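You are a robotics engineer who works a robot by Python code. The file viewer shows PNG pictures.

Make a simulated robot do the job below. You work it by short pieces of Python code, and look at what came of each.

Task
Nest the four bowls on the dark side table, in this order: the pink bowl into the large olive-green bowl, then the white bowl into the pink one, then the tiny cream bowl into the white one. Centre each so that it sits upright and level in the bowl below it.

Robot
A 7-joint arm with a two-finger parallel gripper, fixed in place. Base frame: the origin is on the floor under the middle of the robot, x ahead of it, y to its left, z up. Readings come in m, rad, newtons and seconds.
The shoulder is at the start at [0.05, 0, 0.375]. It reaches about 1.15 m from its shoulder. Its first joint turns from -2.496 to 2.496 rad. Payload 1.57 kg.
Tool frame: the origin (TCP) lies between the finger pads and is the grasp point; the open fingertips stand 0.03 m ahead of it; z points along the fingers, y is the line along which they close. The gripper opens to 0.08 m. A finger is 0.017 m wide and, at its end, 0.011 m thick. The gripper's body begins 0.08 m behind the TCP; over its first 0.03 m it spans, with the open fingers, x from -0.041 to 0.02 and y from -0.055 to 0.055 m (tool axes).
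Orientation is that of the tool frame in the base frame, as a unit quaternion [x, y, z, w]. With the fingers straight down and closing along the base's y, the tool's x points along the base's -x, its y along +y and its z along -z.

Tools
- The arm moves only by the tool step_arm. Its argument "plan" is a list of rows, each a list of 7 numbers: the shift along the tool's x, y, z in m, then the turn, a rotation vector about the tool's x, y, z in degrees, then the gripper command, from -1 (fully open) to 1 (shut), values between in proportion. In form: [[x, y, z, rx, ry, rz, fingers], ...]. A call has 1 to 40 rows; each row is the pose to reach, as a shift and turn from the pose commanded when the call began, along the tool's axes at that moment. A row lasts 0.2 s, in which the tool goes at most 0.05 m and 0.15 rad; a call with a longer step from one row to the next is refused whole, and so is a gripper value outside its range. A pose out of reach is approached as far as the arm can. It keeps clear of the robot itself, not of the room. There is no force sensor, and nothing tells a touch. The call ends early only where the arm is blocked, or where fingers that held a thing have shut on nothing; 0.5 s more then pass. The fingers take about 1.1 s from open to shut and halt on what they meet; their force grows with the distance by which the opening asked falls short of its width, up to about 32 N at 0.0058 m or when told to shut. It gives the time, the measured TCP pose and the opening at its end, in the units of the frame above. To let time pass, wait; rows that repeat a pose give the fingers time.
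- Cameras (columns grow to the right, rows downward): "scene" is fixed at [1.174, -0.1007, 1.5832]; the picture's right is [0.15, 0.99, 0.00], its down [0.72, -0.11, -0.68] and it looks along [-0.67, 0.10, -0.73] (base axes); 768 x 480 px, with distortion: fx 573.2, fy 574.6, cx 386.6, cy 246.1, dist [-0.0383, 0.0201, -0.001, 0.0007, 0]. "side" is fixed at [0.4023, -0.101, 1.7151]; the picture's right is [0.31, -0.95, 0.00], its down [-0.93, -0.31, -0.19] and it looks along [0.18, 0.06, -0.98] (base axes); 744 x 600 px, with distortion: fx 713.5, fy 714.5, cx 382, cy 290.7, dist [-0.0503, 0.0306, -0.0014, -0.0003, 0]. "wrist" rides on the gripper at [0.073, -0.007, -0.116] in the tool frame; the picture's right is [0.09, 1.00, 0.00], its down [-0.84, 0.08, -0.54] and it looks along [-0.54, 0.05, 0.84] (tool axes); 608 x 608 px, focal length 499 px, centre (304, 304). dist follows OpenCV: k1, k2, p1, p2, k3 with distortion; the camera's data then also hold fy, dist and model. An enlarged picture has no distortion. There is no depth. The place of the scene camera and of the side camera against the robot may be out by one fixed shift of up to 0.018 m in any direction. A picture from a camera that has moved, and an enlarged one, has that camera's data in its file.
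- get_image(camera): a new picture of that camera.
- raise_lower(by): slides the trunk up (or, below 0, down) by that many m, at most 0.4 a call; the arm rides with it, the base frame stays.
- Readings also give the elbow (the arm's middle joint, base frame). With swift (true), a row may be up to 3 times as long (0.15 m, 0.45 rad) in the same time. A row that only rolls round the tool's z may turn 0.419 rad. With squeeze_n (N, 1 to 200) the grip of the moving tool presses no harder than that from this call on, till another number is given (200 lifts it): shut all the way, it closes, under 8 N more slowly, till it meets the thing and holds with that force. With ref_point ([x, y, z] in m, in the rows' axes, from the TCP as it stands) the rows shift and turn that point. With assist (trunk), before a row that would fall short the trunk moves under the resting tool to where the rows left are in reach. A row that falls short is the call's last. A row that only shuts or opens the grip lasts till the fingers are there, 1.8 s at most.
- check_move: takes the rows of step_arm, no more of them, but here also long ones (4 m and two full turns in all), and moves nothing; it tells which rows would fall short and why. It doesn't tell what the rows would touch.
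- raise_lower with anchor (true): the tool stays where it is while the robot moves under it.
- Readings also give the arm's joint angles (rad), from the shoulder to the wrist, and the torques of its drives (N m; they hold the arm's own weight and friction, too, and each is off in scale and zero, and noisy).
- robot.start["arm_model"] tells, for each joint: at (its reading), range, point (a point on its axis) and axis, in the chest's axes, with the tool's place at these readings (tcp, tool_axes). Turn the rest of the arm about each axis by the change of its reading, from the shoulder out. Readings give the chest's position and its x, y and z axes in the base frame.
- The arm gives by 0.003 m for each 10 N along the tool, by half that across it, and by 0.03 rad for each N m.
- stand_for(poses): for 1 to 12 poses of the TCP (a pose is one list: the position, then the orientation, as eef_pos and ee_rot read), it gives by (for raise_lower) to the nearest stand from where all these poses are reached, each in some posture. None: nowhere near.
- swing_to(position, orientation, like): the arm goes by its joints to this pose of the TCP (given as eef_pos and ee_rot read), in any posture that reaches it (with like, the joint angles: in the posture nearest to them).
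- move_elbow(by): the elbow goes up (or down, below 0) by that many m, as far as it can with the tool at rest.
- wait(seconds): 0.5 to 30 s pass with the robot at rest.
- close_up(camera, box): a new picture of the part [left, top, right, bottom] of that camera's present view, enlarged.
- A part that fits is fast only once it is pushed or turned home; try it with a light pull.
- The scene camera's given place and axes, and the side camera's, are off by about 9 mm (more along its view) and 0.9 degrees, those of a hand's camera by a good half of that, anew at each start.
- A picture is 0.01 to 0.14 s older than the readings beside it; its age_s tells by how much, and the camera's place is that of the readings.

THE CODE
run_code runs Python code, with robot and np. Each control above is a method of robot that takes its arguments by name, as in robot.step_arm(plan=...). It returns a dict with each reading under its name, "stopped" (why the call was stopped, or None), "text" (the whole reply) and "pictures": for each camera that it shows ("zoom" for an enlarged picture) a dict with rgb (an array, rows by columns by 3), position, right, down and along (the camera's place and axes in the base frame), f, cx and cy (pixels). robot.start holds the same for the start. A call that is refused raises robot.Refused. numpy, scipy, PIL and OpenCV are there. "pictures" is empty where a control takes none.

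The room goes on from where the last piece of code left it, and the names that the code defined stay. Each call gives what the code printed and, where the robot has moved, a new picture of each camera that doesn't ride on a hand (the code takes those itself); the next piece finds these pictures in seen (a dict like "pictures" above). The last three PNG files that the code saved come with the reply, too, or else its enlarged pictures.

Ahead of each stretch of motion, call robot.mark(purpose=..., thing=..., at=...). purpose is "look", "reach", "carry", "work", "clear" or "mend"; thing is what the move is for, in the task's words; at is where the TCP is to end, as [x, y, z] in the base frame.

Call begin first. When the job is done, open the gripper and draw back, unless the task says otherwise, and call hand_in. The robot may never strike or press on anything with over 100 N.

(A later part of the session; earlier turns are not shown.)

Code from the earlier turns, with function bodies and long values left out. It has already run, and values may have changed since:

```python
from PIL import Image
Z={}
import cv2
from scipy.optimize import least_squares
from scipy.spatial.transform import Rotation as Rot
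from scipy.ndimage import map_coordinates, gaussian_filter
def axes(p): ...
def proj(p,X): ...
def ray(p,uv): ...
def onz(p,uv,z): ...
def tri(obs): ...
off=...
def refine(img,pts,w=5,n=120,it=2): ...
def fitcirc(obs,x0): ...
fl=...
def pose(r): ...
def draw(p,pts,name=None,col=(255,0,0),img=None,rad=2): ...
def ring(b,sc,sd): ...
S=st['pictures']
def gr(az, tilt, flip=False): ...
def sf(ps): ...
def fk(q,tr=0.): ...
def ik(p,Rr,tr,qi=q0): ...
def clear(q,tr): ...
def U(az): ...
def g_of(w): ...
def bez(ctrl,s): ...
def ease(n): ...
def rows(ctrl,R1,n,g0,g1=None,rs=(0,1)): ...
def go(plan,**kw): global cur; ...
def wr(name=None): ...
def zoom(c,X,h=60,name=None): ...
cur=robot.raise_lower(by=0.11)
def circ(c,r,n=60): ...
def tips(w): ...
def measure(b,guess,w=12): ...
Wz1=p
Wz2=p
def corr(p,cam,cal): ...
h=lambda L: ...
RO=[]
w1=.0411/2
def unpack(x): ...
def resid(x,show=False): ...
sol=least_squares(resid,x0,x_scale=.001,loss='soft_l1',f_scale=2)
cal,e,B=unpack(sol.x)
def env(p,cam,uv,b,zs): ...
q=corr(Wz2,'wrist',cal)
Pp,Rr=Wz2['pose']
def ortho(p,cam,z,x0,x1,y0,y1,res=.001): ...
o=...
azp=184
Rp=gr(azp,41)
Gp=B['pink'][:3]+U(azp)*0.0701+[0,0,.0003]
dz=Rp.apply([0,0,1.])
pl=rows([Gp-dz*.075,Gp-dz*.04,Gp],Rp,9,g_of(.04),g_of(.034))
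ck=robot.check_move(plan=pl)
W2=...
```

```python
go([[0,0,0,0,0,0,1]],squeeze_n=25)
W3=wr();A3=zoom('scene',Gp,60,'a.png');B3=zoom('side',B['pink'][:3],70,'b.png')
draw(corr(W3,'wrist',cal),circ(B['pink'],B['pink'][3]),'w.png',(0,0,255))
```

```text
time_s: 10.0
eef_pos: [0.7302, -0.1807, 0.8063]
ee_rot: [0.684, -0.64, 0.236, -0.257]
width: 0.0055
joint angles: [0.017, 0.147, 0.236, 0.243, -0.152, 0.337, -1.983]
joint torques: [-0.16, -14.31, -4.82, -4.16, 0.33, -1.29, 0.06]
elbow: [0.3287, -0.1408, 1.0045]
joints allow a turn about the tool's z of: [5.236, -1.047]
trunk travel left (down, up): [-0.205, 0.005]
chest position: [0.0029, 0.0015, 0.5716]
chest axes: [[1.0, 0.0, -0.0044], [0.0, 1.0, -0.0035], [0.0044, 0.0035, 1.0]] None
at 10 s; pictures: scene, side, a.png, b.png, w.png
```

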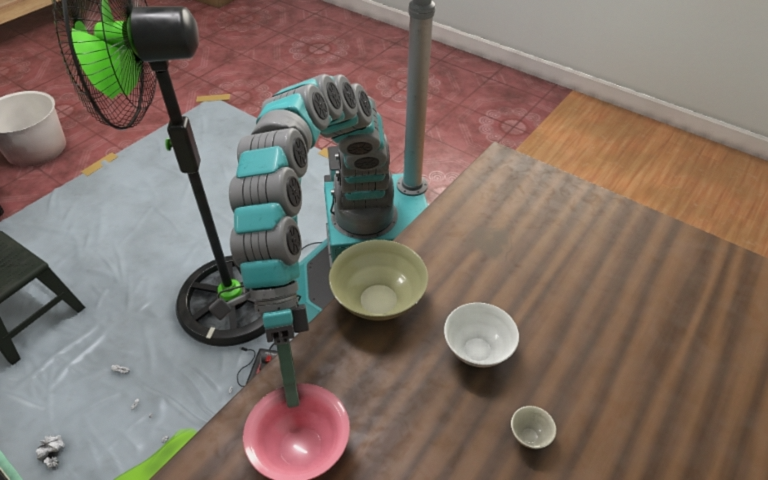

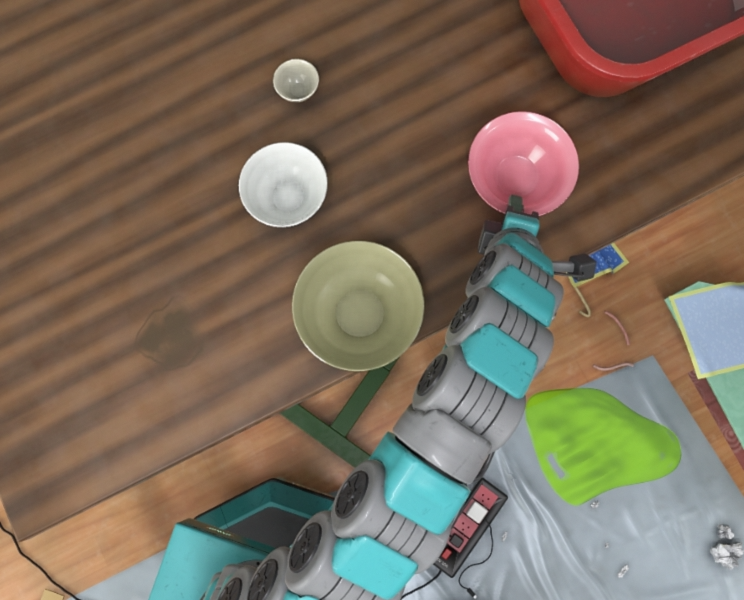

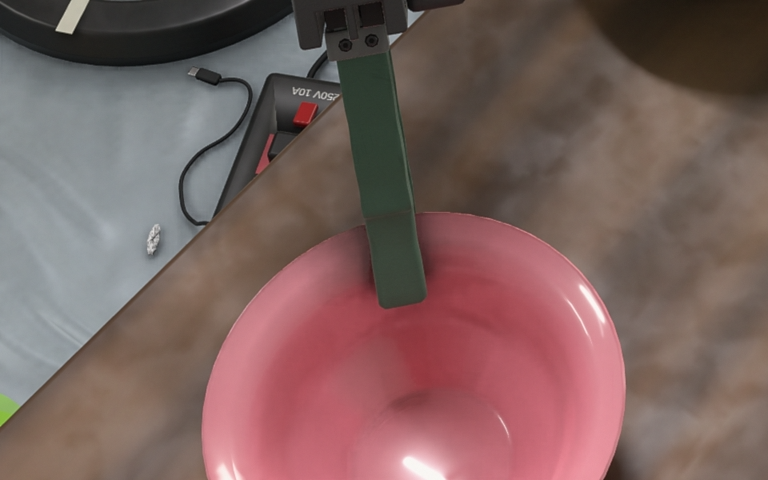

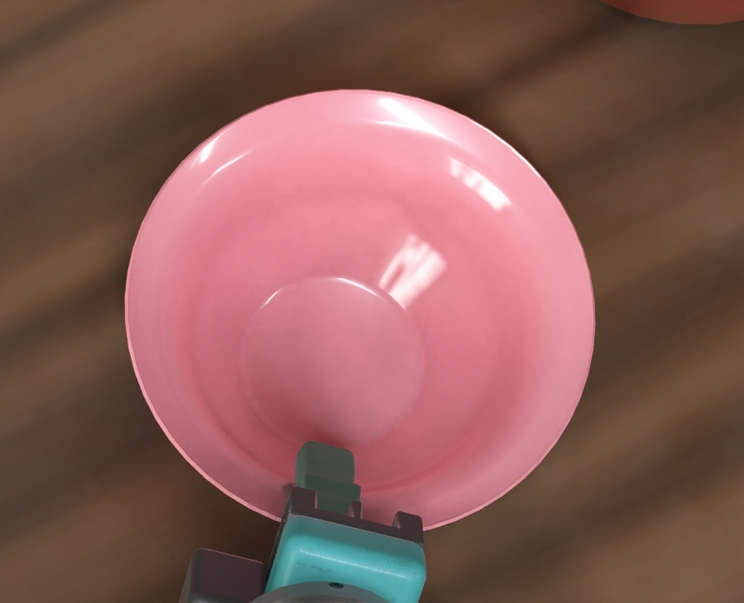

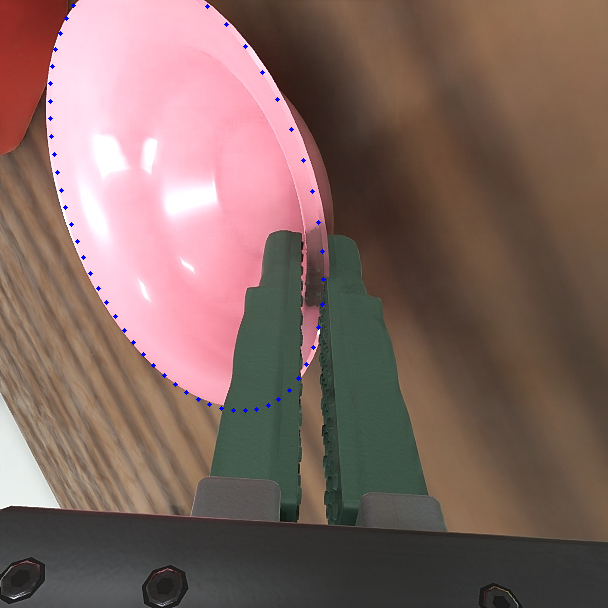

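```python
P,R=pose(cur);ch=R.inv().apply(B['pink'][:3]-P)
R1=gr(182,41);T=np.r_[B['olive'][:2],0.868]-R1.apply(ch)
ctrl=[P+[-.005,0,.06],P*.75+T*.25+[0,0,.10],T+[.02,-.015,.065],T]
pl=rows(ctrl,R1,16,1)
path=bez([P]+ctrl,np.linspace(0,1,60))+R1.apply(ch)
prof=np.array([(74.2,0),(74.2,-2),(51,-35),(32,-58),(0,-58)])/1e3
PR=np.vstack([np.linspace(prof[i],prof[i+1],20) for i in range(4)])
orim=circ(B['olive'],B['olive'][3],120)
print('min clearance',min(np.min(np.linalg.norm(np.c_[np.linalg.norm((orim-c)[:,:2],axis=1),(orim-c)[:,2]][:,None]-PR[None],axis=2)) for c in path), path[:,2].max())
ck=robot.check_move(plan=pl);print(ck['text'])
```

```text
min clearance 0.03644154456452201 0.9216283381504781
every row is in reach
at 10 s; pictures: scene, side
```

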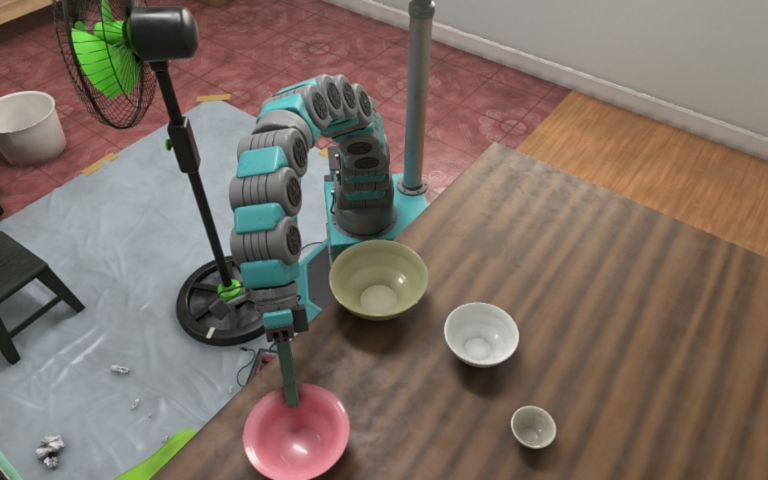

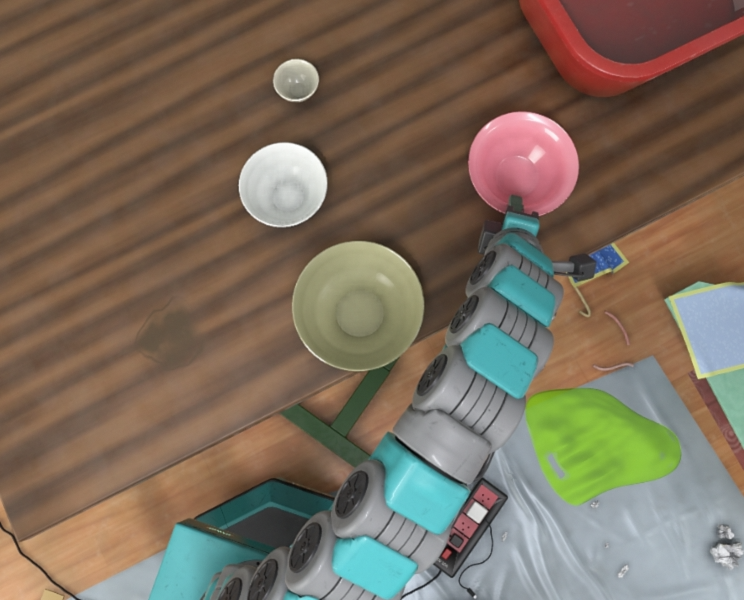

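```python
robot.mark(purpose='carry',thing='pink bowl',at=T.tolist())
go(pl);print(T)
Xo=B['olive'][:3]+[0,0,.02]
W4=wr();A4=zoom('scene',Xo,60,'a.png');B4=zoom('side',Xo,85,'b.png')
draw(corr(W4,'wrist',cal),circ(B['olive'],B['olive'][3]),'w.png',(0,0,255))
```

```text
time_s: 13.6
eef_pos: [0.4771, -0.0261, 0.866]
ee_rot: [0.676, -0.649, 0.244, -0.25]
width: 0.0055
joint angles: [0.063, -0.112, 0.066, 0.468, -0.073, 0.298, -1.648]
joint torques: [0.19, -8.56, -0.17, -9.41, -0.05, -2.65, -0.02]
elbow: [0.067, -0.0283, 1.0805]
joints allow a turn about the tool's z of: [0.698, -2.094]
trunk travel left (down, up): [-0.205, 0.005]
chest position: [0.0024, 0.0017, 0.5717]
chest axes: [[1.0, 0.0, -0.0035], [0.0, 1.0, -0.0038], [0.0035, 0.0038, 1.0]] None
[ 0.47627551 -0.02666888  0.86804952]
at 14 s; pictures: scene, side, a.png, b.png, w.png
```

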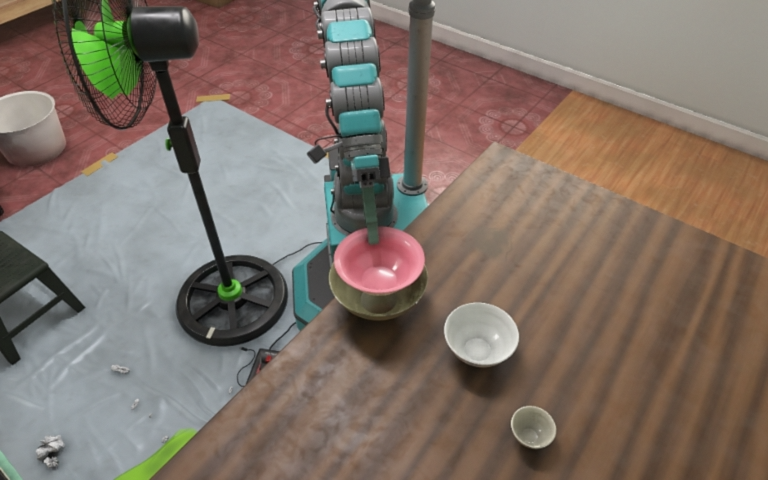

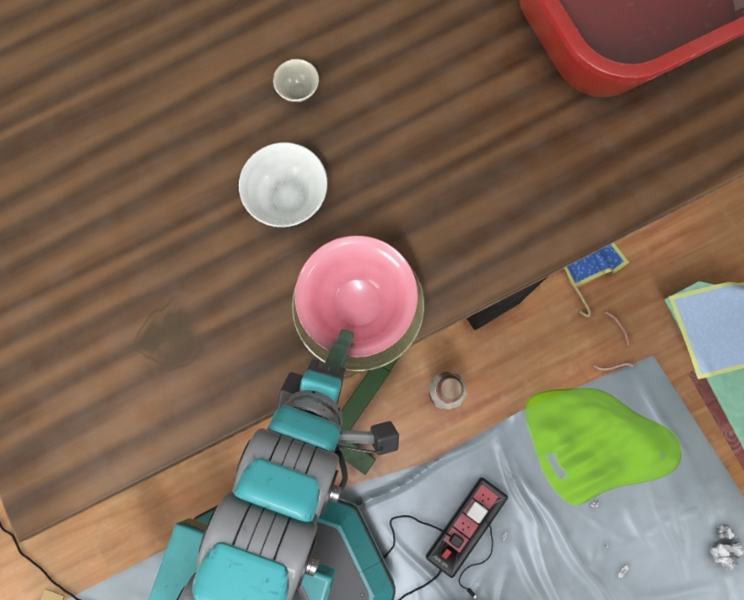

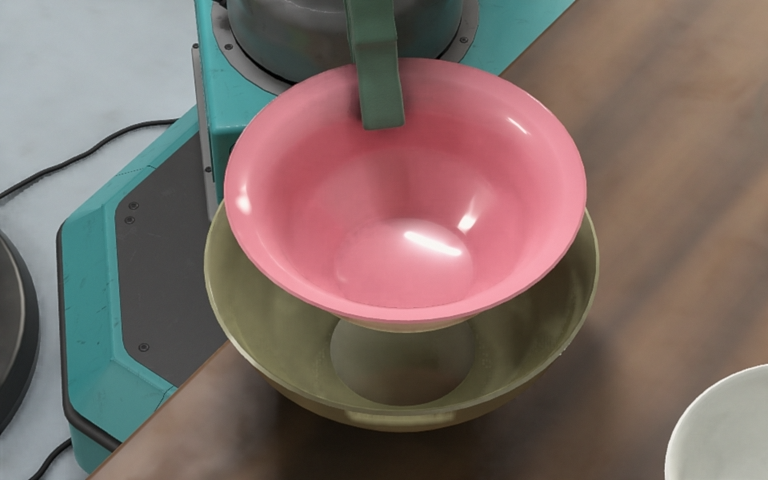

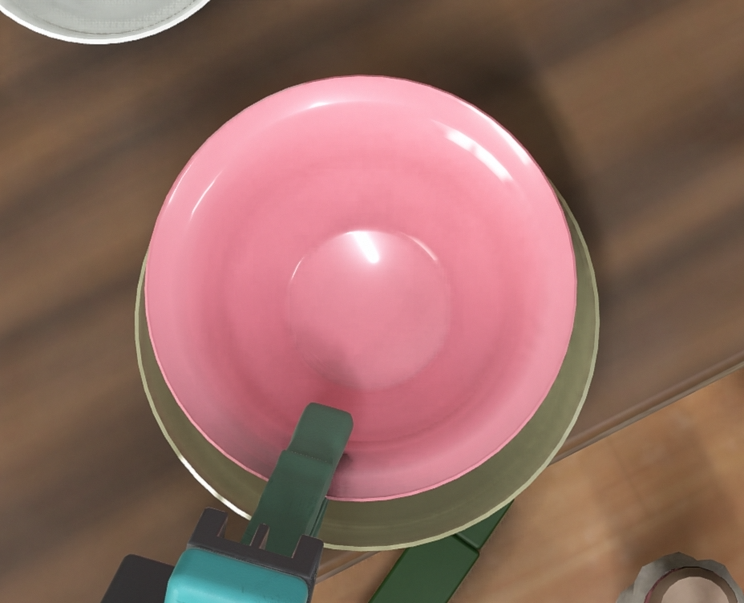

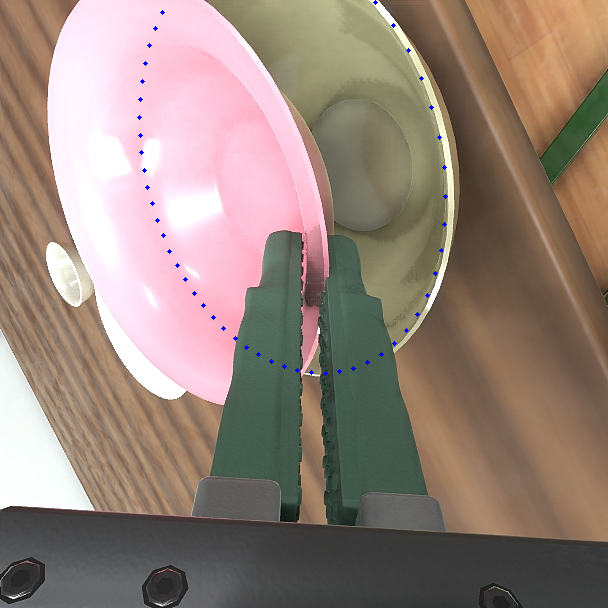

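```python
def wz(box):
    p=robot.close_up(camera='wrist',box=box)['pictures']['zoom'];p['pose']=pose(cur);return p
Wc=wz([20,224,122,326]);Image.fromarray(Wc['rgb']).resize((1216,1216),Image.BICUBIC).save('a.png')
Image.fromarray(W4['rgb']).resize((1216,1216),Image.BICUBIC).save('b.png')
def circ3(x,r,n=90):
    t=np.linspace(0,2*np.pi,n,endpoint=False);return x[:3]+Rot.from_rotvec([x[3],x[4],0]).apply(r*np.c_[np.cos(t),np.sin(t),0*t])
def edges(p,Upx,w):
    im=gaussian_filter(p['rgb'].astype(float),(.8,.8,0));Tn=np.roll(Upx,-1,0)-np.roll(Upx,1,0);N=np.c_[Tn[:,1],-Tn[:,0]];N/=np.linalg.norm(N,axis=1)[:,None]
    s=np.arange(-w,w+.01,.25);out=[];ok=[]
    for q,nn in zip(Upx,N):
        L=q+s[:,None]*nn
        v=np.stack([map_coordinates(im[...,k],[L[:,1],L[:,0]],order=1,mode='nearest') for k in range(3)],1)
        g=np.linalg.norm(v[4:]-v[:-4],axis=1);out.append(L[2+np.argmax(g)]);ok.append(g.max()>10 and 3<q[0]<im.shape[1]-3 and 3<q[1]<im.shape[0]-3)
    return np.array(out),N,np.array(ok)
def fit5(pics,x,r,ws=(10,5,3),name=None):
    x=np.array(x,float);qs=[corr(p,c,cal) for c,p in pics]
    for w in ws:
        E=[edges(q,proj(q,circ3(x,r)),w) for q in qs]
        s=least_squares(lambda x:np.concatenate([(((proj(q,circ3(x,r))-e)*N).sum(1))[ok] for q,(e,N,ok) in zip(qs,E)]),x,loss='cauchy',f_scale=1.5,x_scale=[.001]*3+[.01]*2);x=s.x
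    print('centre',x[:3].round(4),'tilt about x,y deg',np.degrees(x[3:]).round(1),'med res',np.median(np.abs(s.fun)).round(2))
    if name:
        ims=[draw(q,circ3(x,r),None,(0,0,255),None,1) for q in qs];Image.fromarray(np.hstack([cv2.resize(i,(int(i.shape[1]*500/i.shape[0]),500)) for i in ims])).save(name)
    return x
xp=fit5([('scene',A4),('side',B4)],[.548,-.0235,.867,0,0],.0742)
xp=fit5([('scene',A4),('side',B4),('wrist',W4)],xp,.0742,name='c.png')
```

```text
centre [ 0.5494 -0.0233  0.866 ] tilt about x,y deg [-0.2 -1.7] med res 0.46
centre [ 0.5493 -0.0232  0.8645] tilt about x,y deg [ 0.5 -1.1] med res 0.76
at 14 s; pictures: a.png, b.png, c.png
```

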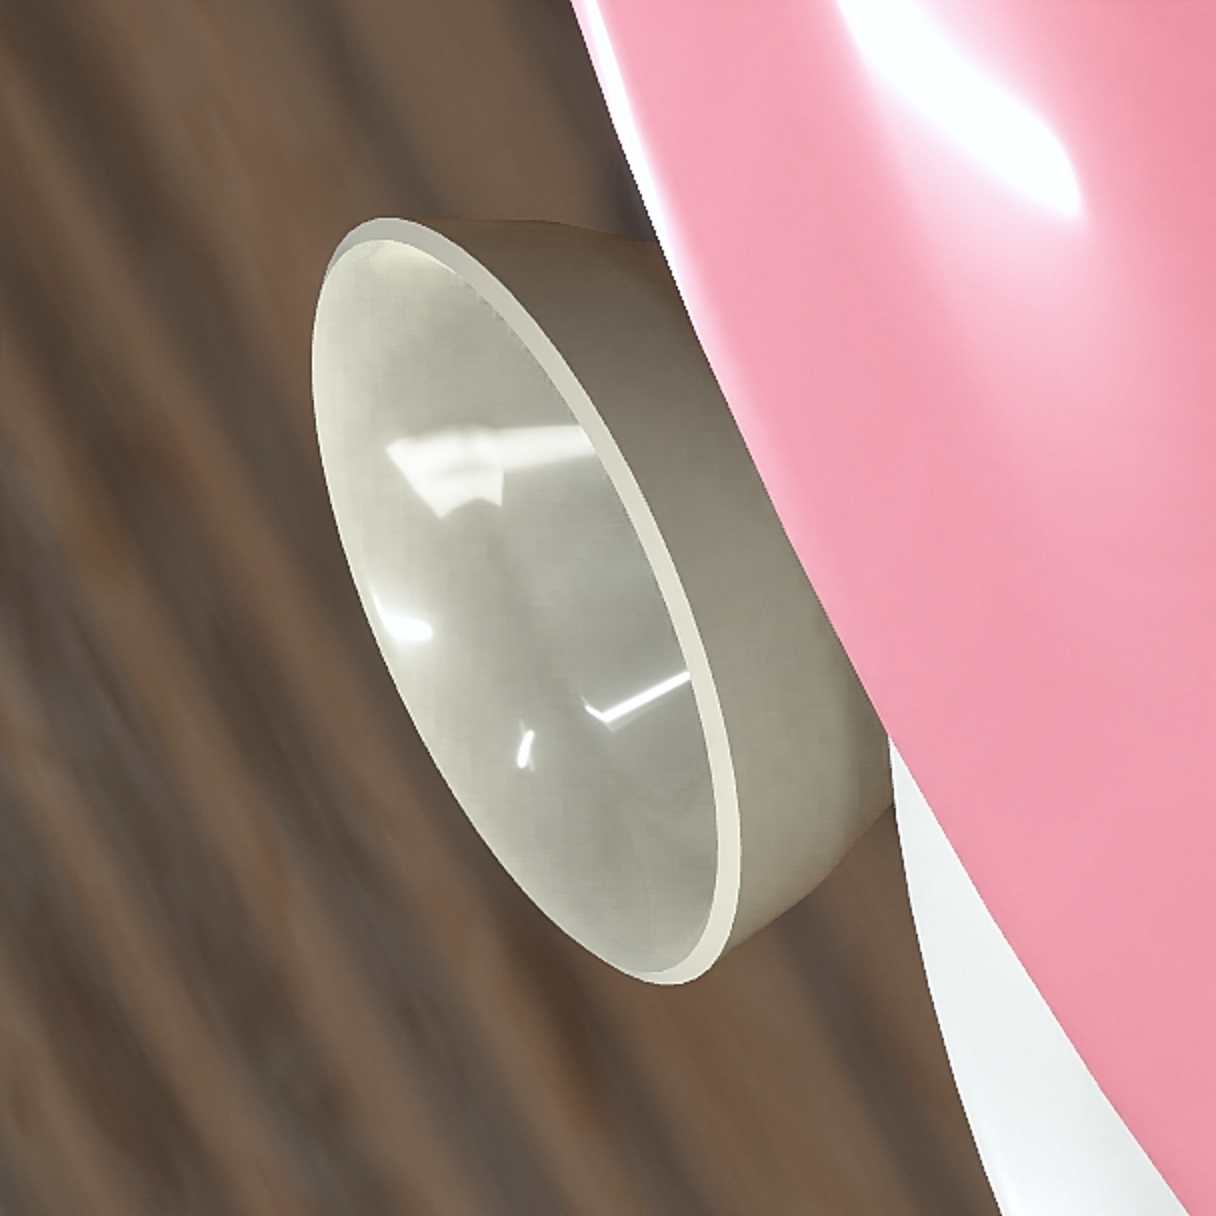

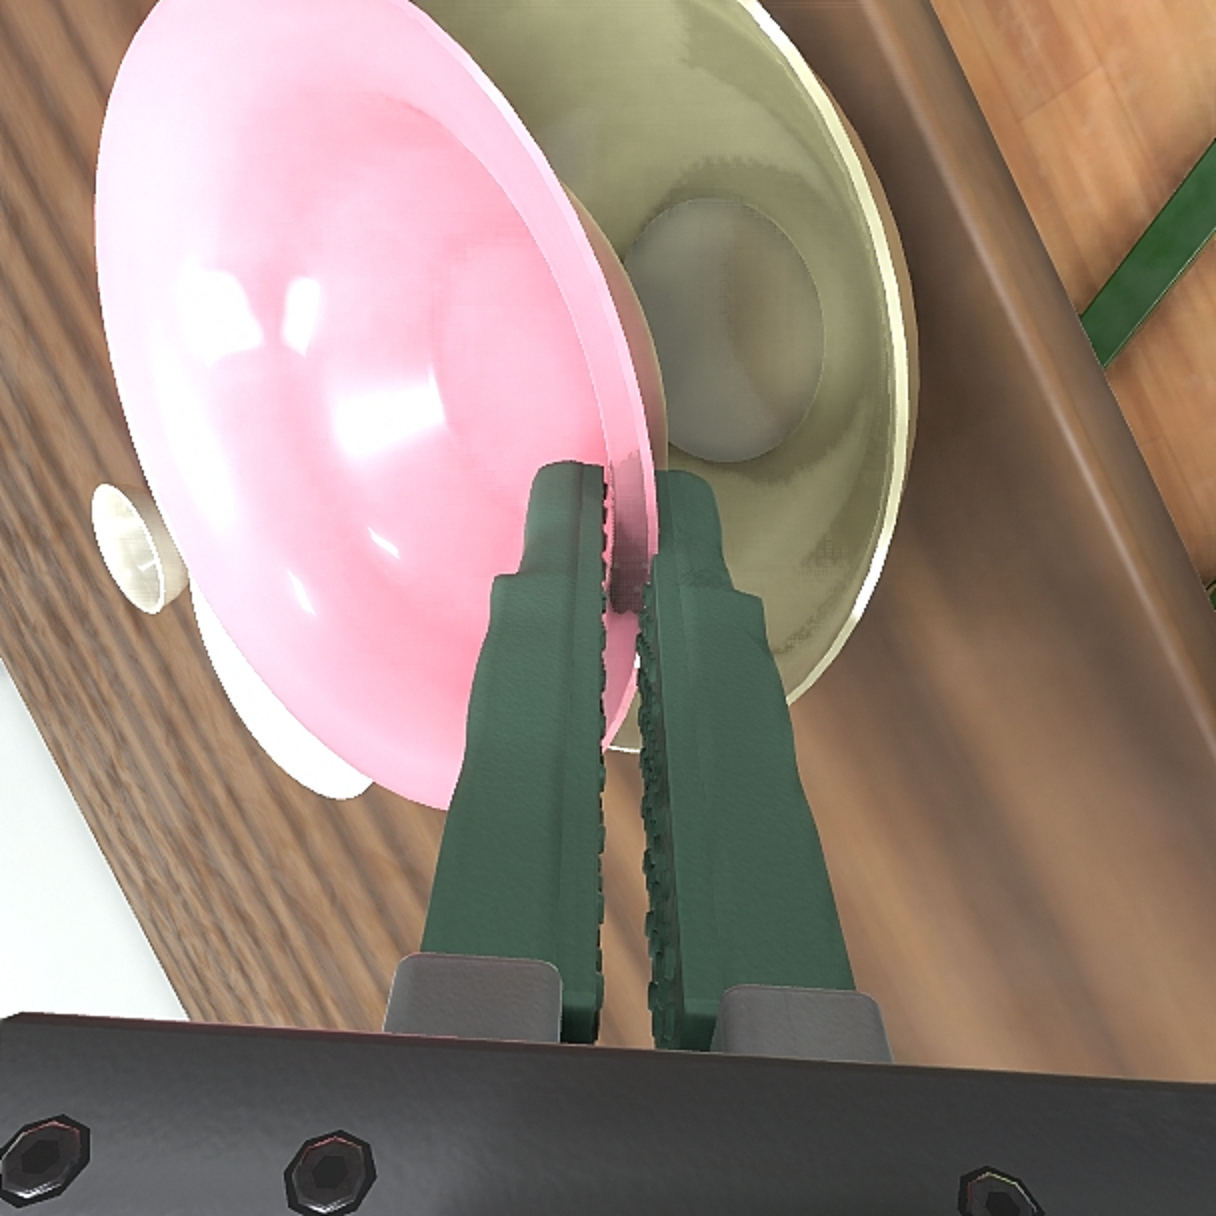

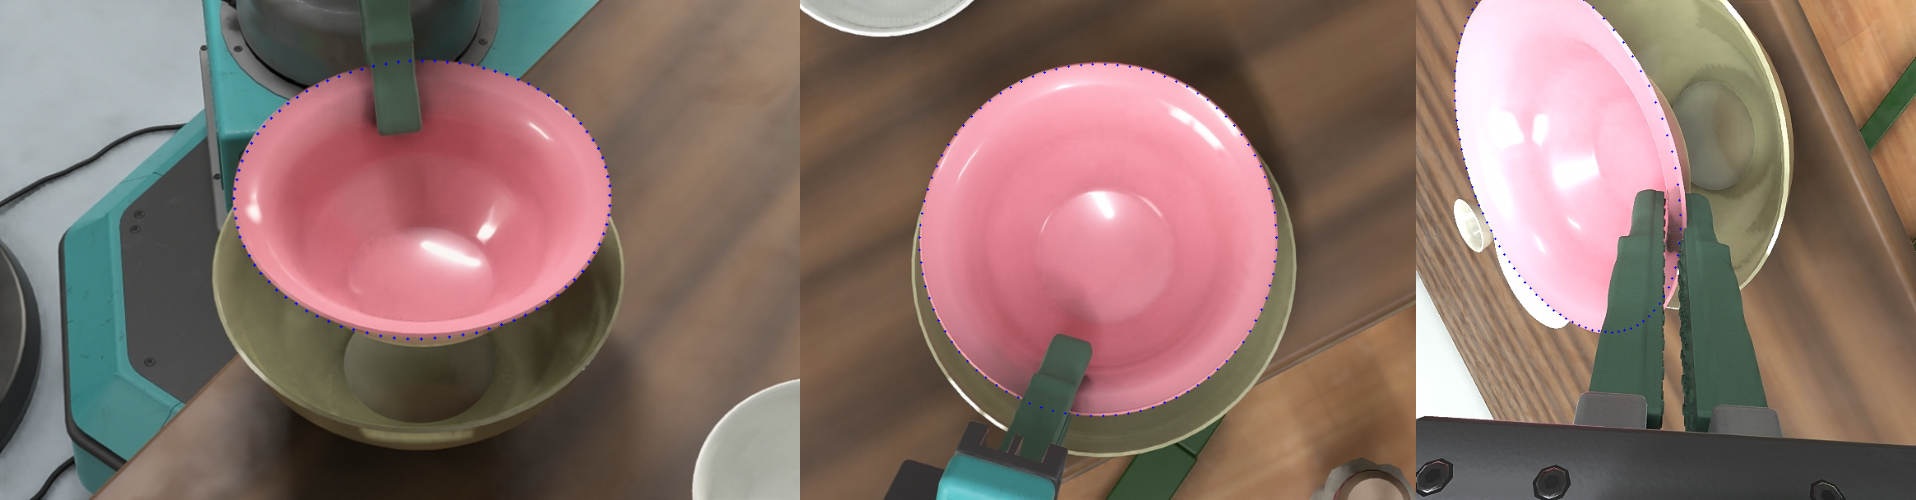

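```python
RO.append(('wrist',W4,'olive',h([(757,2),(822,90),(872,190),(902,300),(910,410),(897,520),(870,605),(830,670),(792,706),(625,751)]),2))
RO.append(('wrist',Wc,'cream',h([(388,218),(335,255),(312,360),(335,530),(410,720),(520,885),(610,962),(670,985),(725,950),(741,850),(705,650),(620,450),(520,305),(450,240)]),6))
RO.append(('wrist',W4,'white',h([(196,615),(225,690),(275,762),(340,799),(368,787)]),1.5))
q=corr(W2,'wrist',cal);E,_,ok=edges(q,proj(q,circ(B['pink'],.0742,40)),7);ok&=~((E[:,0]>150)&(E[:,0]<245)&(E[:,1]>300));ok&=E[:,0]<200
RO.append(('wrist',W2,'pink',E[ok],2))
sol=least_squares(resid,sol.x,x_scale=.001,loss='soft_l1',f_scale=2);resid(sol.x,True)
cal,e,B=unpack(sol.x);print();print({k:v.round(4) for k,v in cal.items()},e.round(4))
for n in B:print(n,B[n].round(4))
print('cream outer',env(Wc,'wrist',h(np.vstack([np.linspace((410,220),(540,221),12),np.linspace((540,221),(655,241),12)])),'cream',range(0,28,2)))
print('cream outer',env(Wc,'wrist',h(np.vstack([np.linspace((722,955),(812,892),12),np.linspace((812,892),(892,805),12)])),'cream',range(0,28,2)))
xp=fit5([('scene',A4),('side',B4)],xp,B['pink'][3])
xp=fit5([('scene',A4),('side',B4),('wrist',W4)],xp,B['pink'][3])
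def dens(p,n=25): 
    p=np.array(p,float);return np.vstack([np.linspace(p[i],p[i+1],n) for i in range(len(p)-1)])
def sdist(poly,pts):
    poly=np.array(poly,np.float32);return min(-cv2.pointPolygonTest(poly,(abs(float(a)),float(b)),True) for a,b in pts)
olp=[(-5,-66.6),(32.6,-66.6),(58,-42),(73.5,-17),(82.3,.7),(84.6,-.5),(80,-20),(65,-50),(36,-80),(-5,-80)]
pk=dens([(-74.2,0),(-74.2,-2.5),(-60,-12),(-51,-35),(-32,-58),(32,-58),(51,-35)],6)
def finger(tcp,t,w):
    t=np.radians(t);d=-np.array([np.sin(t),np.cos(t)]);n=np.array([np.cos(t),-np.sin(t)])
    return np.array([np.array(tcp)+d*(30-a)+n*(w/2+b) for a,b in dens([(0,0),(0,9),(4,11),(34,11),(36,15),(60,15.5)],12)])
def r2(a): a=np.radians(a);return np.array([[np.cos(a),-np.sin(a)],[np.sin(a),np.cos(a)]])
fg=finger((71.5,1.5),40,5.5)
for th in (-3,0,3,6,9,12):
    o=[]
    for ds in (-10,-7,-4,-2,0,2):
        for z in np.arange(-10,30,.5):
            a=sdist(olp,pk@r2(th).T+[ds,z]);b=sdist(olp,fg@r2(th).T+[ds,z])
            if a>0.5 and b>1.5:break
        o.append('ds%d z%.1f (%.1f,%.1f)'%(ds,z,a,b))
    print(th,o)
```

```text
scene olive 0.6; side olive 1.0; scene pink 1.4; side pink 0.9; scene white 0.4; side white 0.3; scene cream 0.3; side cream 0.3; scene pink0 1.0; side pink0 0.4; wrist pink 2.5; wrist olive 0.7; wrist white 1.1; wrist olive 0.8; wrist cream 1.9; wrist white 0.3; wrist pink 1.2; wrist [ 1.6 -0.1]; wrist [1.1 0.5]; wrist [-0.8  0.1]; wrist [-0.7 -0.1]; wrist [-2.7 -3.6]; wrist [-4.6 -3.6]; scene [-0.6 -1.9]; side [-1.5  8.2]; scene [ 1.8 -0.4]; side [-1.7 -0.4]; scene [ 4.6 -0.3]; scene [-1.4  2. ]; 
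{'scene': array([0.0013, 0.0013, 0.0053, 0.004 , 0.0042, 0.0156]), 'side': array([ 0.0027, -0.0007, -0.0101,  0.0027,  0.0055,  0.0051]), 'wrist': array([-0.002 , -0.001 , -0.0076,  0.0026, -0.0001,  0.0048]), 'shift': array([ 0.0026, -0.003 ,  0.002 ])} [-0.0695 -0.0376 -0.0751  0.0011]
olive [ 0.5441 -0.0231  0.8162  0.0856]
pink [ 0.8029 -0.1749  0.805   0.0751]
white [0.6722 0.1294 0.8012 0.0605]
cream [0.8323 0.1712 0.7805 0.0329]
pink0 [ 0.7513 -0.1542  0.8046  0.0753]
cream outer [(0, 33.1), (2, 32.1), (4, 31.5), (6, 30.9), (8, 30.3), (10, 29.8), (12, 29.1), (14, 28.1), (16, 27.1), (18, 26.2), (20, 25.2), (22, 25.1), (24, 25.9), (26, 27.6)]
cream outer [(0, 33.2), (2, 32.1), (4, 31.6), (6, 31.1), (8, 30.6), (10, 30.1), (12, 29.3), (14, 28.3), (16, 27.3), (18, 26.4), (20, 25.4), (22, 25.1), (24, 25.7), (26, 27.3)]
centre [ 0.5468 -0.022   0.8665] tilt about x,y deg [ 0.1 -1.8] med res 0.69
centre [ 0.5467 -0.022   0.8658] tilt about x,y deg [-0.2 -1.6] med res 0.78
-3 ['ds-10 z9.0 (5.3,1.6)', 'ds-7 z12.0 (9.5,1.5)', 'ds-4 z12.0 (11.6,1.9)', 'ds-2 z11.0 (12.3,1.5)', 'ds0 z13.5 (15.5,1.6)', 'ds2 z16.0 (16.6,1.7)']
0 ['ds-10 z4.5 (0.6,1.8)', 'ds-7 z7.5 (4.4,1.5)', 'ds-4 z7.0 (5.6,1.6)', 'ds-2 z8.0 (7.8,1.7)', 'ds0 z10.5 (10.9,1.8)', 'ds2 z12.5 (13.7,1.6)']
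3 ['ds-10 z7.5 (0.5,6.9)', 'ds-7 z6.0 (0.7,4.7)', 'ds-4 z2.5 (1.8,1.6)', 'ds-2 z4.0 (4.3,1.8)', 'ds0 z6.5 (7.2,1.8)', 'ds2 z8.5 (9.9,1.5)']
6 ['ds-10 z11.0 (0.6,14.7)', 'ds-7 z9.0 (0.7,11.1)', 'ds-4 z2.5 (0.5,5.1)', 'ds-2 z-0.5 (1.0,1.7)', 'ds0 z2.0 (3.9,1.6)', 'ds2 z5.0 (7.0,1.6)']
9 ['ds-10 z15.5 (0.9,19.2)', 'ds-7 z11.5 (0.7,14.6)', 'ds-4 z5.5 (0.7,8.9)', 'ds-2 z1.5 (0.7,5.1)', 'ds0 z-2.0 (1.0,1.7)', 'ds2 z1.5 (4.3,1.7)']
12 ['ds-10 z19.5 (1.0,22.8)', 'ds-7 z13.5 (0.6,17.3)', 'ds-4 z7.5 (0.7,11.8)', 'ds-2 z3.5 (0.7,8.2)', 'ds0 z-0.5 (0.5,4.6)', 'ds2 z-2.5 (0.7,1.8)']
at 14 s; pictures: none, as the robot has not moved
```

```python
def target(xp,cen,th,az):
    P,R=pose(cur)
    Rb=Rot.from_rotvec([xp[3],xp[4],0]);Rn=Rot.from_rotvec(np.radians(th)*np.cross(U(az),[0,0,1]))
    D=Rn*Rb.inv();return cen+D.apply(P-xp[:3]),D*R
T,R1=target(xp,B['olive'][:3]+U(182)*-.0025+[0,0,.003],4,182)
print(T,R1.apply([0,0,1]))
robot.mark(purpose='carry',thing='pink bowl',at=T.tolist())
go(rows([T],R1,6,1))
Xo=B['olive'][:3]
W5=wr();A5=zoom('scene',Xo,55,'a.png');B5=zoom('side',Xo,80,'b.png')
xq=fit5([('scene',A5),('side',B5),('wrist',W5)],np.r_[B['olive'][:3]+[.0025,0,.003],0,.07],B['pink'][3],ws=(6,4,3),name='c.png')
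```

```text
[ 0.47732135 -0.02718313  0.82624593] [ 0.57756969  0.02149555 -0.81605833]
time_s: 15.2
eef_pos: [0.478, -0.0277, 0.8274]
ee_rot: [0.686, -0.66, 0.214, -0.219]
width: 0.0055
joint angles: [0.065, -0.096, 0.066, 0.478, -0.084, 0.3, -1.644]
joint torques: [0.36, -9.54, -0.49, -9.85, 0.02, -2.07, 0.12]
elbow: [0.0884, -0.032, 1.0765]
joints allow a turn about the tool's z of: [0.698, -2.094]
trunk travel left (down, up): [-0.205, 0.005]
chest position: [0.0024, 0.0017, 0.5717]
chest axes: [[1.0, 0.0, -0.0036], [0.0, 1.0, -0.0038], [0.0036, 0.0038, 1.0]] None
centre [ 0.5474 -0.0229  0.8209] tilt about x,y deg [-0.7  3.1] med res 0.67
at 15 s; pictures: scene, side, a.png, b.png, c.png
```

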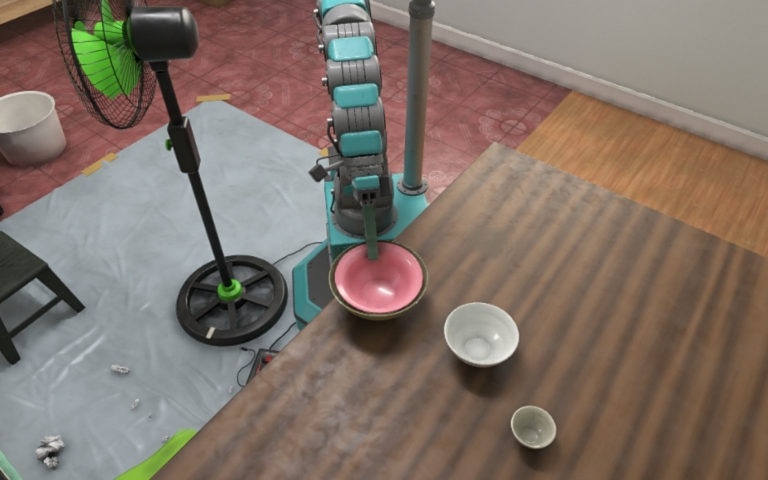

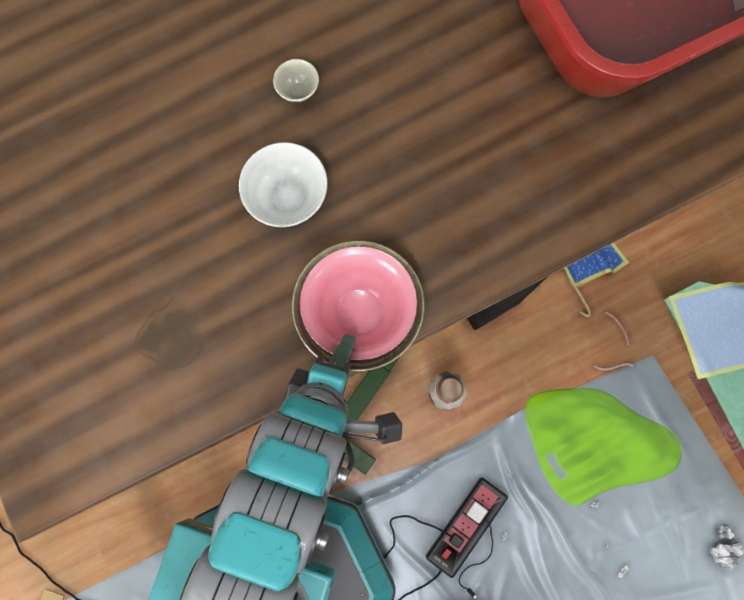

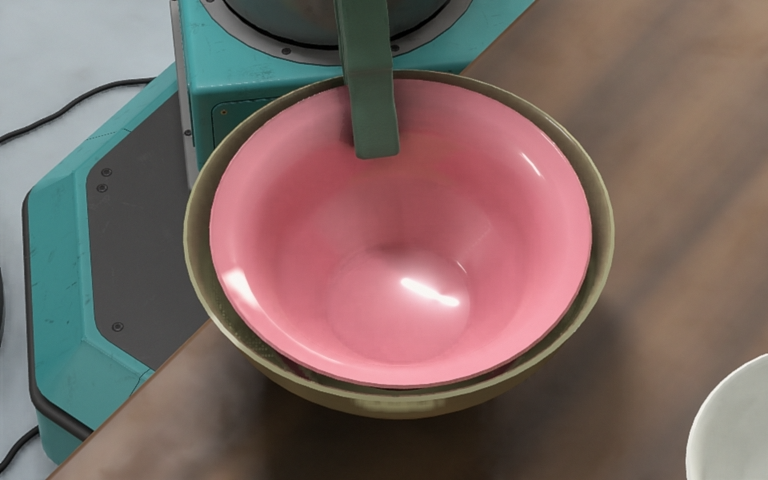

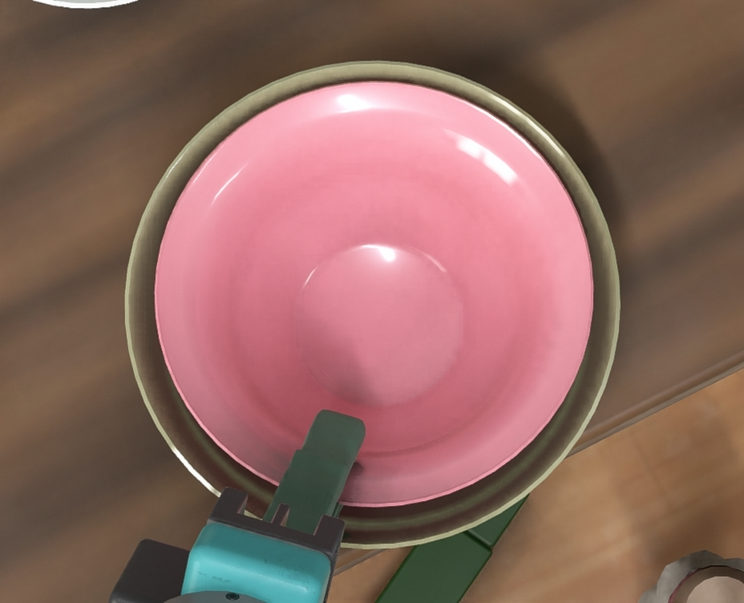

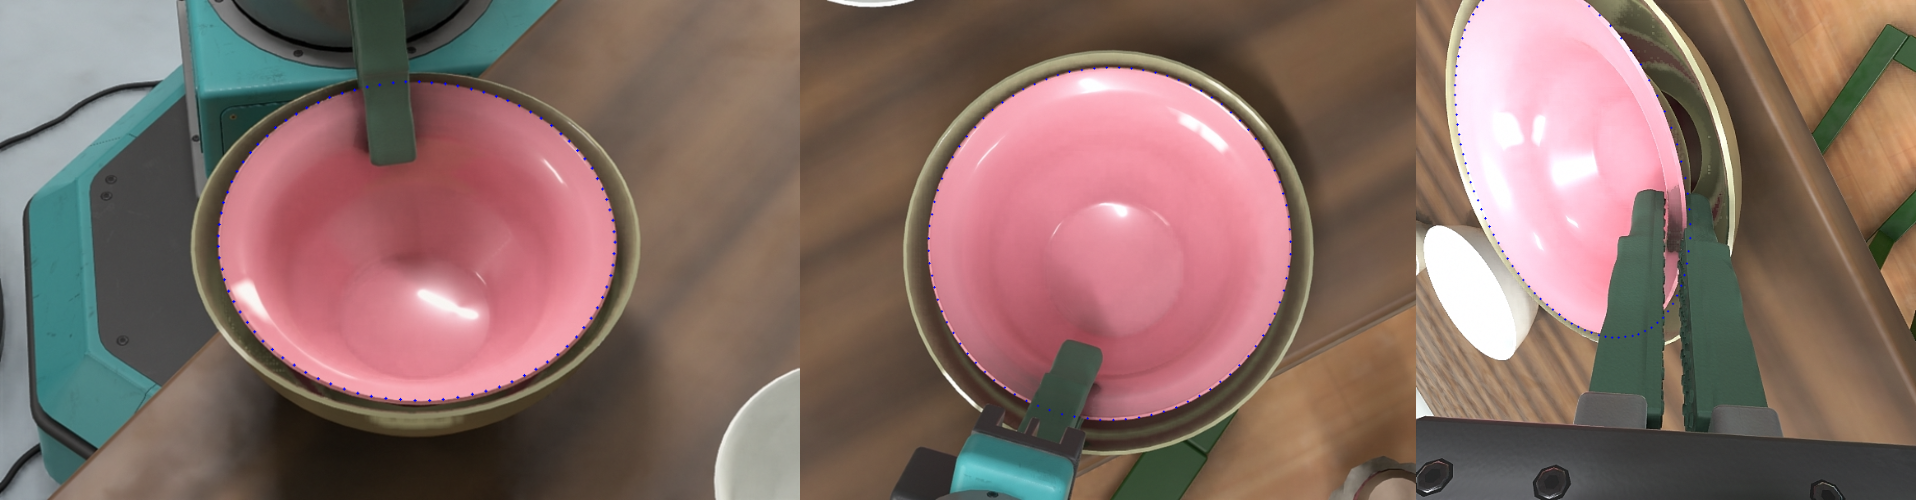

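```python
Ww=wz([0,260,190,450]);Image.fromarray(Ww['rgb']).resize((1216,1216),Image.BICUBIC).save('a.png')
P,R=pose(cur);s0=(P-B['olive'][:3])@U(182)*1e3;z0=(P[2]-B['olive'][2])*1e3;t0=np.degrees(np.arccos(-R.apply([0,0,1])[2]));print(s0,z0,t0)
olp=np.array(olp)*[1.012,1]
seq=[(0,0,0,5.5),(-.7,0,0,8),(-2.2,.6,0,12),(-3.8,1.5,0,16),(-3.2,3,-.5,16),(-1.2,6.5,-1.5,16),(1.8,12,-3,16),(5.3,19,-4.5,16),(9,26,-5.5,16),(12.5,34,-6,16),(16,43,-6.5,16),(19,54,-7,16),(21,64,-7.5,16)]
for a,b,c,w in seq: print(a,b,c,round(sdist(olp,finger((s0+a,z0+b),t0+c,w)),1),finger((s0+a,z0+b),t0+c,w)[0].round(1))
```

```text
66.18701749523991 11.162436800175811 35.661329844982774
0 0 0 5.1 [ 50.9 -14.8]
-0.7 0 0 4.4 [ 51.2 -15.5]
-2.2 0.6 0 3.9 [ 51.4 -16.1]
-3.8 1.5 0 3.6 [ 51.4 -16.4]
-3.2 3 -0.5 5.4 [ 52.3 -15. ]
-1.2 6.5 -1.5 5.7 [ 54.8 -11.7]
1.8 12 -3 6.1 [58.5 -6.4]
5.3 19 -4.5 6.4 [62.8  0.4]
9 26 -5.5 6.5 [67.   7.2]
12.5 34 -6 11.0 [70.8 15.1]
16 43 -6.5 19.0 [74.6 24.1]
19 54 -7 30.1 [77.8 35. ]
21 64 -7.5 40.3 [80.1 44.9]
at 15 s; pictures: a.png
```

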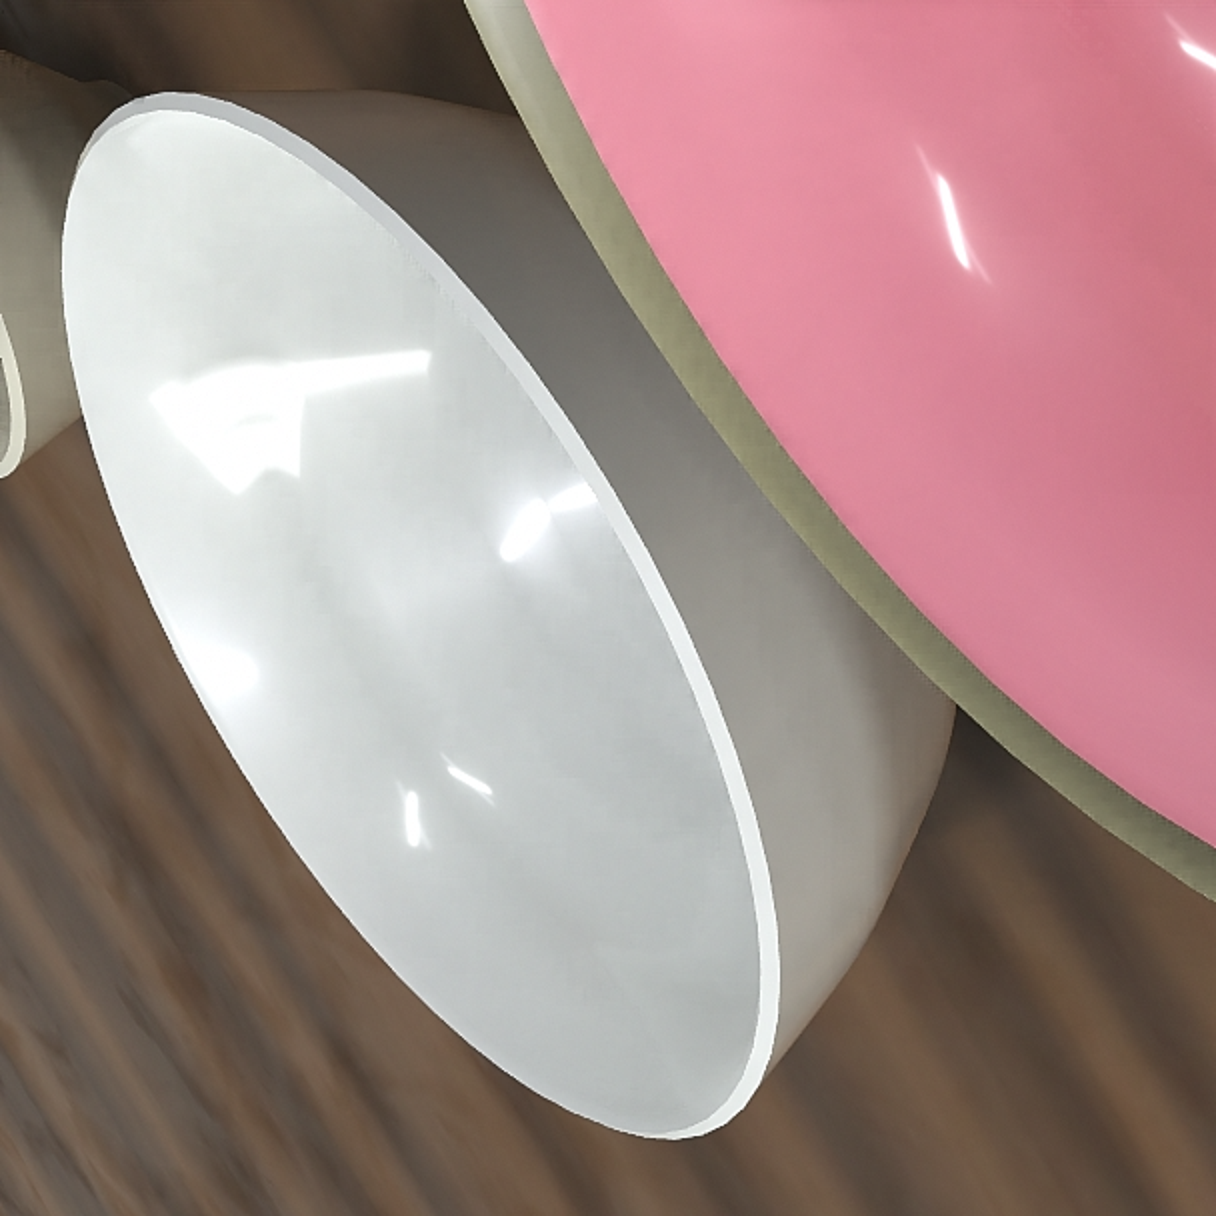

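```python
def seqrows(seq,az):
    P,R=pose(cur);o=[]
    for a,b,c,w in seq:
        D=Rot.from_rotvec(-np.radians(c)*np.cross(U(az),[0,0,1]))
        o.append([*map(float,R.inv().apply(U(az)*a/1e3+[0,0,b/1e3])),*map(float,(R.inv()*D*R).as_rotvec(degrees=True)),g_of(w/1e3)])
    return o
seq=[(-.5,0,0,16),(-1.6,.2,0,16),(-2.6,.6,-.5,16),(-2.2,1.5,-1.5,16),(0.8,4.5,-3,16),(4.8,10,-4.5,16),(8.5,17,-5.5,16),(12.2,24,-6,16),(16,31,-6.5,16),(20,39,-7,16),(23,48,-7.5,16),(25,57,-8,16)]
for a,b,c,w in seq: print(a,b,c,round(sdist(olp,finger((s0+a,z0+b),t0+c,w)),1),end=' | ')
pl=seqrows(seq,182)
print((R*Rot.from_rotvec(pl[-1][3:6],degrees=True)).apply([0,0,1]))
robot.mark(purpose='clear',thing='pink bowl',at=(P+U(182)*.025+[0,0,.057]).tolist())
go(pl)
W6=wr();A6=zoom('scene',Xo,55,'a.png');B6=zoom('side',Xo,80,'b.png')
xo=fit5([('scene',A6),('side',B6)],np.r_[B['olive'][:3],0,0],B['olive'][3],ws=(6,4,3))
xq=fit5([('scene',A6),('side',B6)],np.r_[B['olive'][:3]+[.0,0,-.007],0,0],B['pink'][3],ws=(10,5,3))
xq=fit5([('scene',A6),('side',B6),('wrist',W6)],xq,B['pink'][3],ws=(5,4,3),name='c.png')
```

```text
-0.5 0 0 1.5 | -1.6 0.2 0 2.5 | -2.6 0.6 -0.5 3.1 | -2.2 1.5 -1.5 3.7 | 0.8 4.5 -3 2.8 | 4.8 10 -4.5 2.2 | 8.5 17 -5.5 2.3 | 12.2 24 -6 2.8 | 16 31 -6.5 7.0 | 20 39 -7 15.4 | 23 48 -7.5 24.9 | 25 57 -8 34.2 | [ 0.46403916  0.01384458 -0.88570649]
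time_s: 18.4
eef_pos: [0.4516, -0.0278, 0.8819]
ee_rot: [0.699, -0.674, 0.166, -0.173]
width: 0.0162
joint angles: [0.03, -0.079, 0.059, 0.389, -0.084, 0.445, -1.635]
joint torques: [0.26, -6.23, -1.11, -4.77, -0.11, -0.5, -0.04]
elbow: [0.087, -0.0325, 1.0953]
joints allow a turn about the tool's z of: [0.873, -2.094]
trunk travel left (down, up): [-0.205, 0.005]
chest position: [0.0024, 0.0017, 0.5717]
chest axes: [[1.0, 0.0, -0.0034], [0.0, 1.0, -0.0038], [0.0034, 0.0038, 1.0]] None
centre [ 0.5413 -0.0223  0.8169] tilt about x,y deg [-0.3  3.2] med res 1.25
centre [ 0.5381 -0.0217  0.8071] tilt about x,y deg [1.8 2.3] med res 0.79
centre [ 0.5378 -0.0214  0.8085] tilt about x,y deg [0.6 1.1] med res 0.71
at 18 s; pictures: scene, side, a.png, b.png, c.png
```

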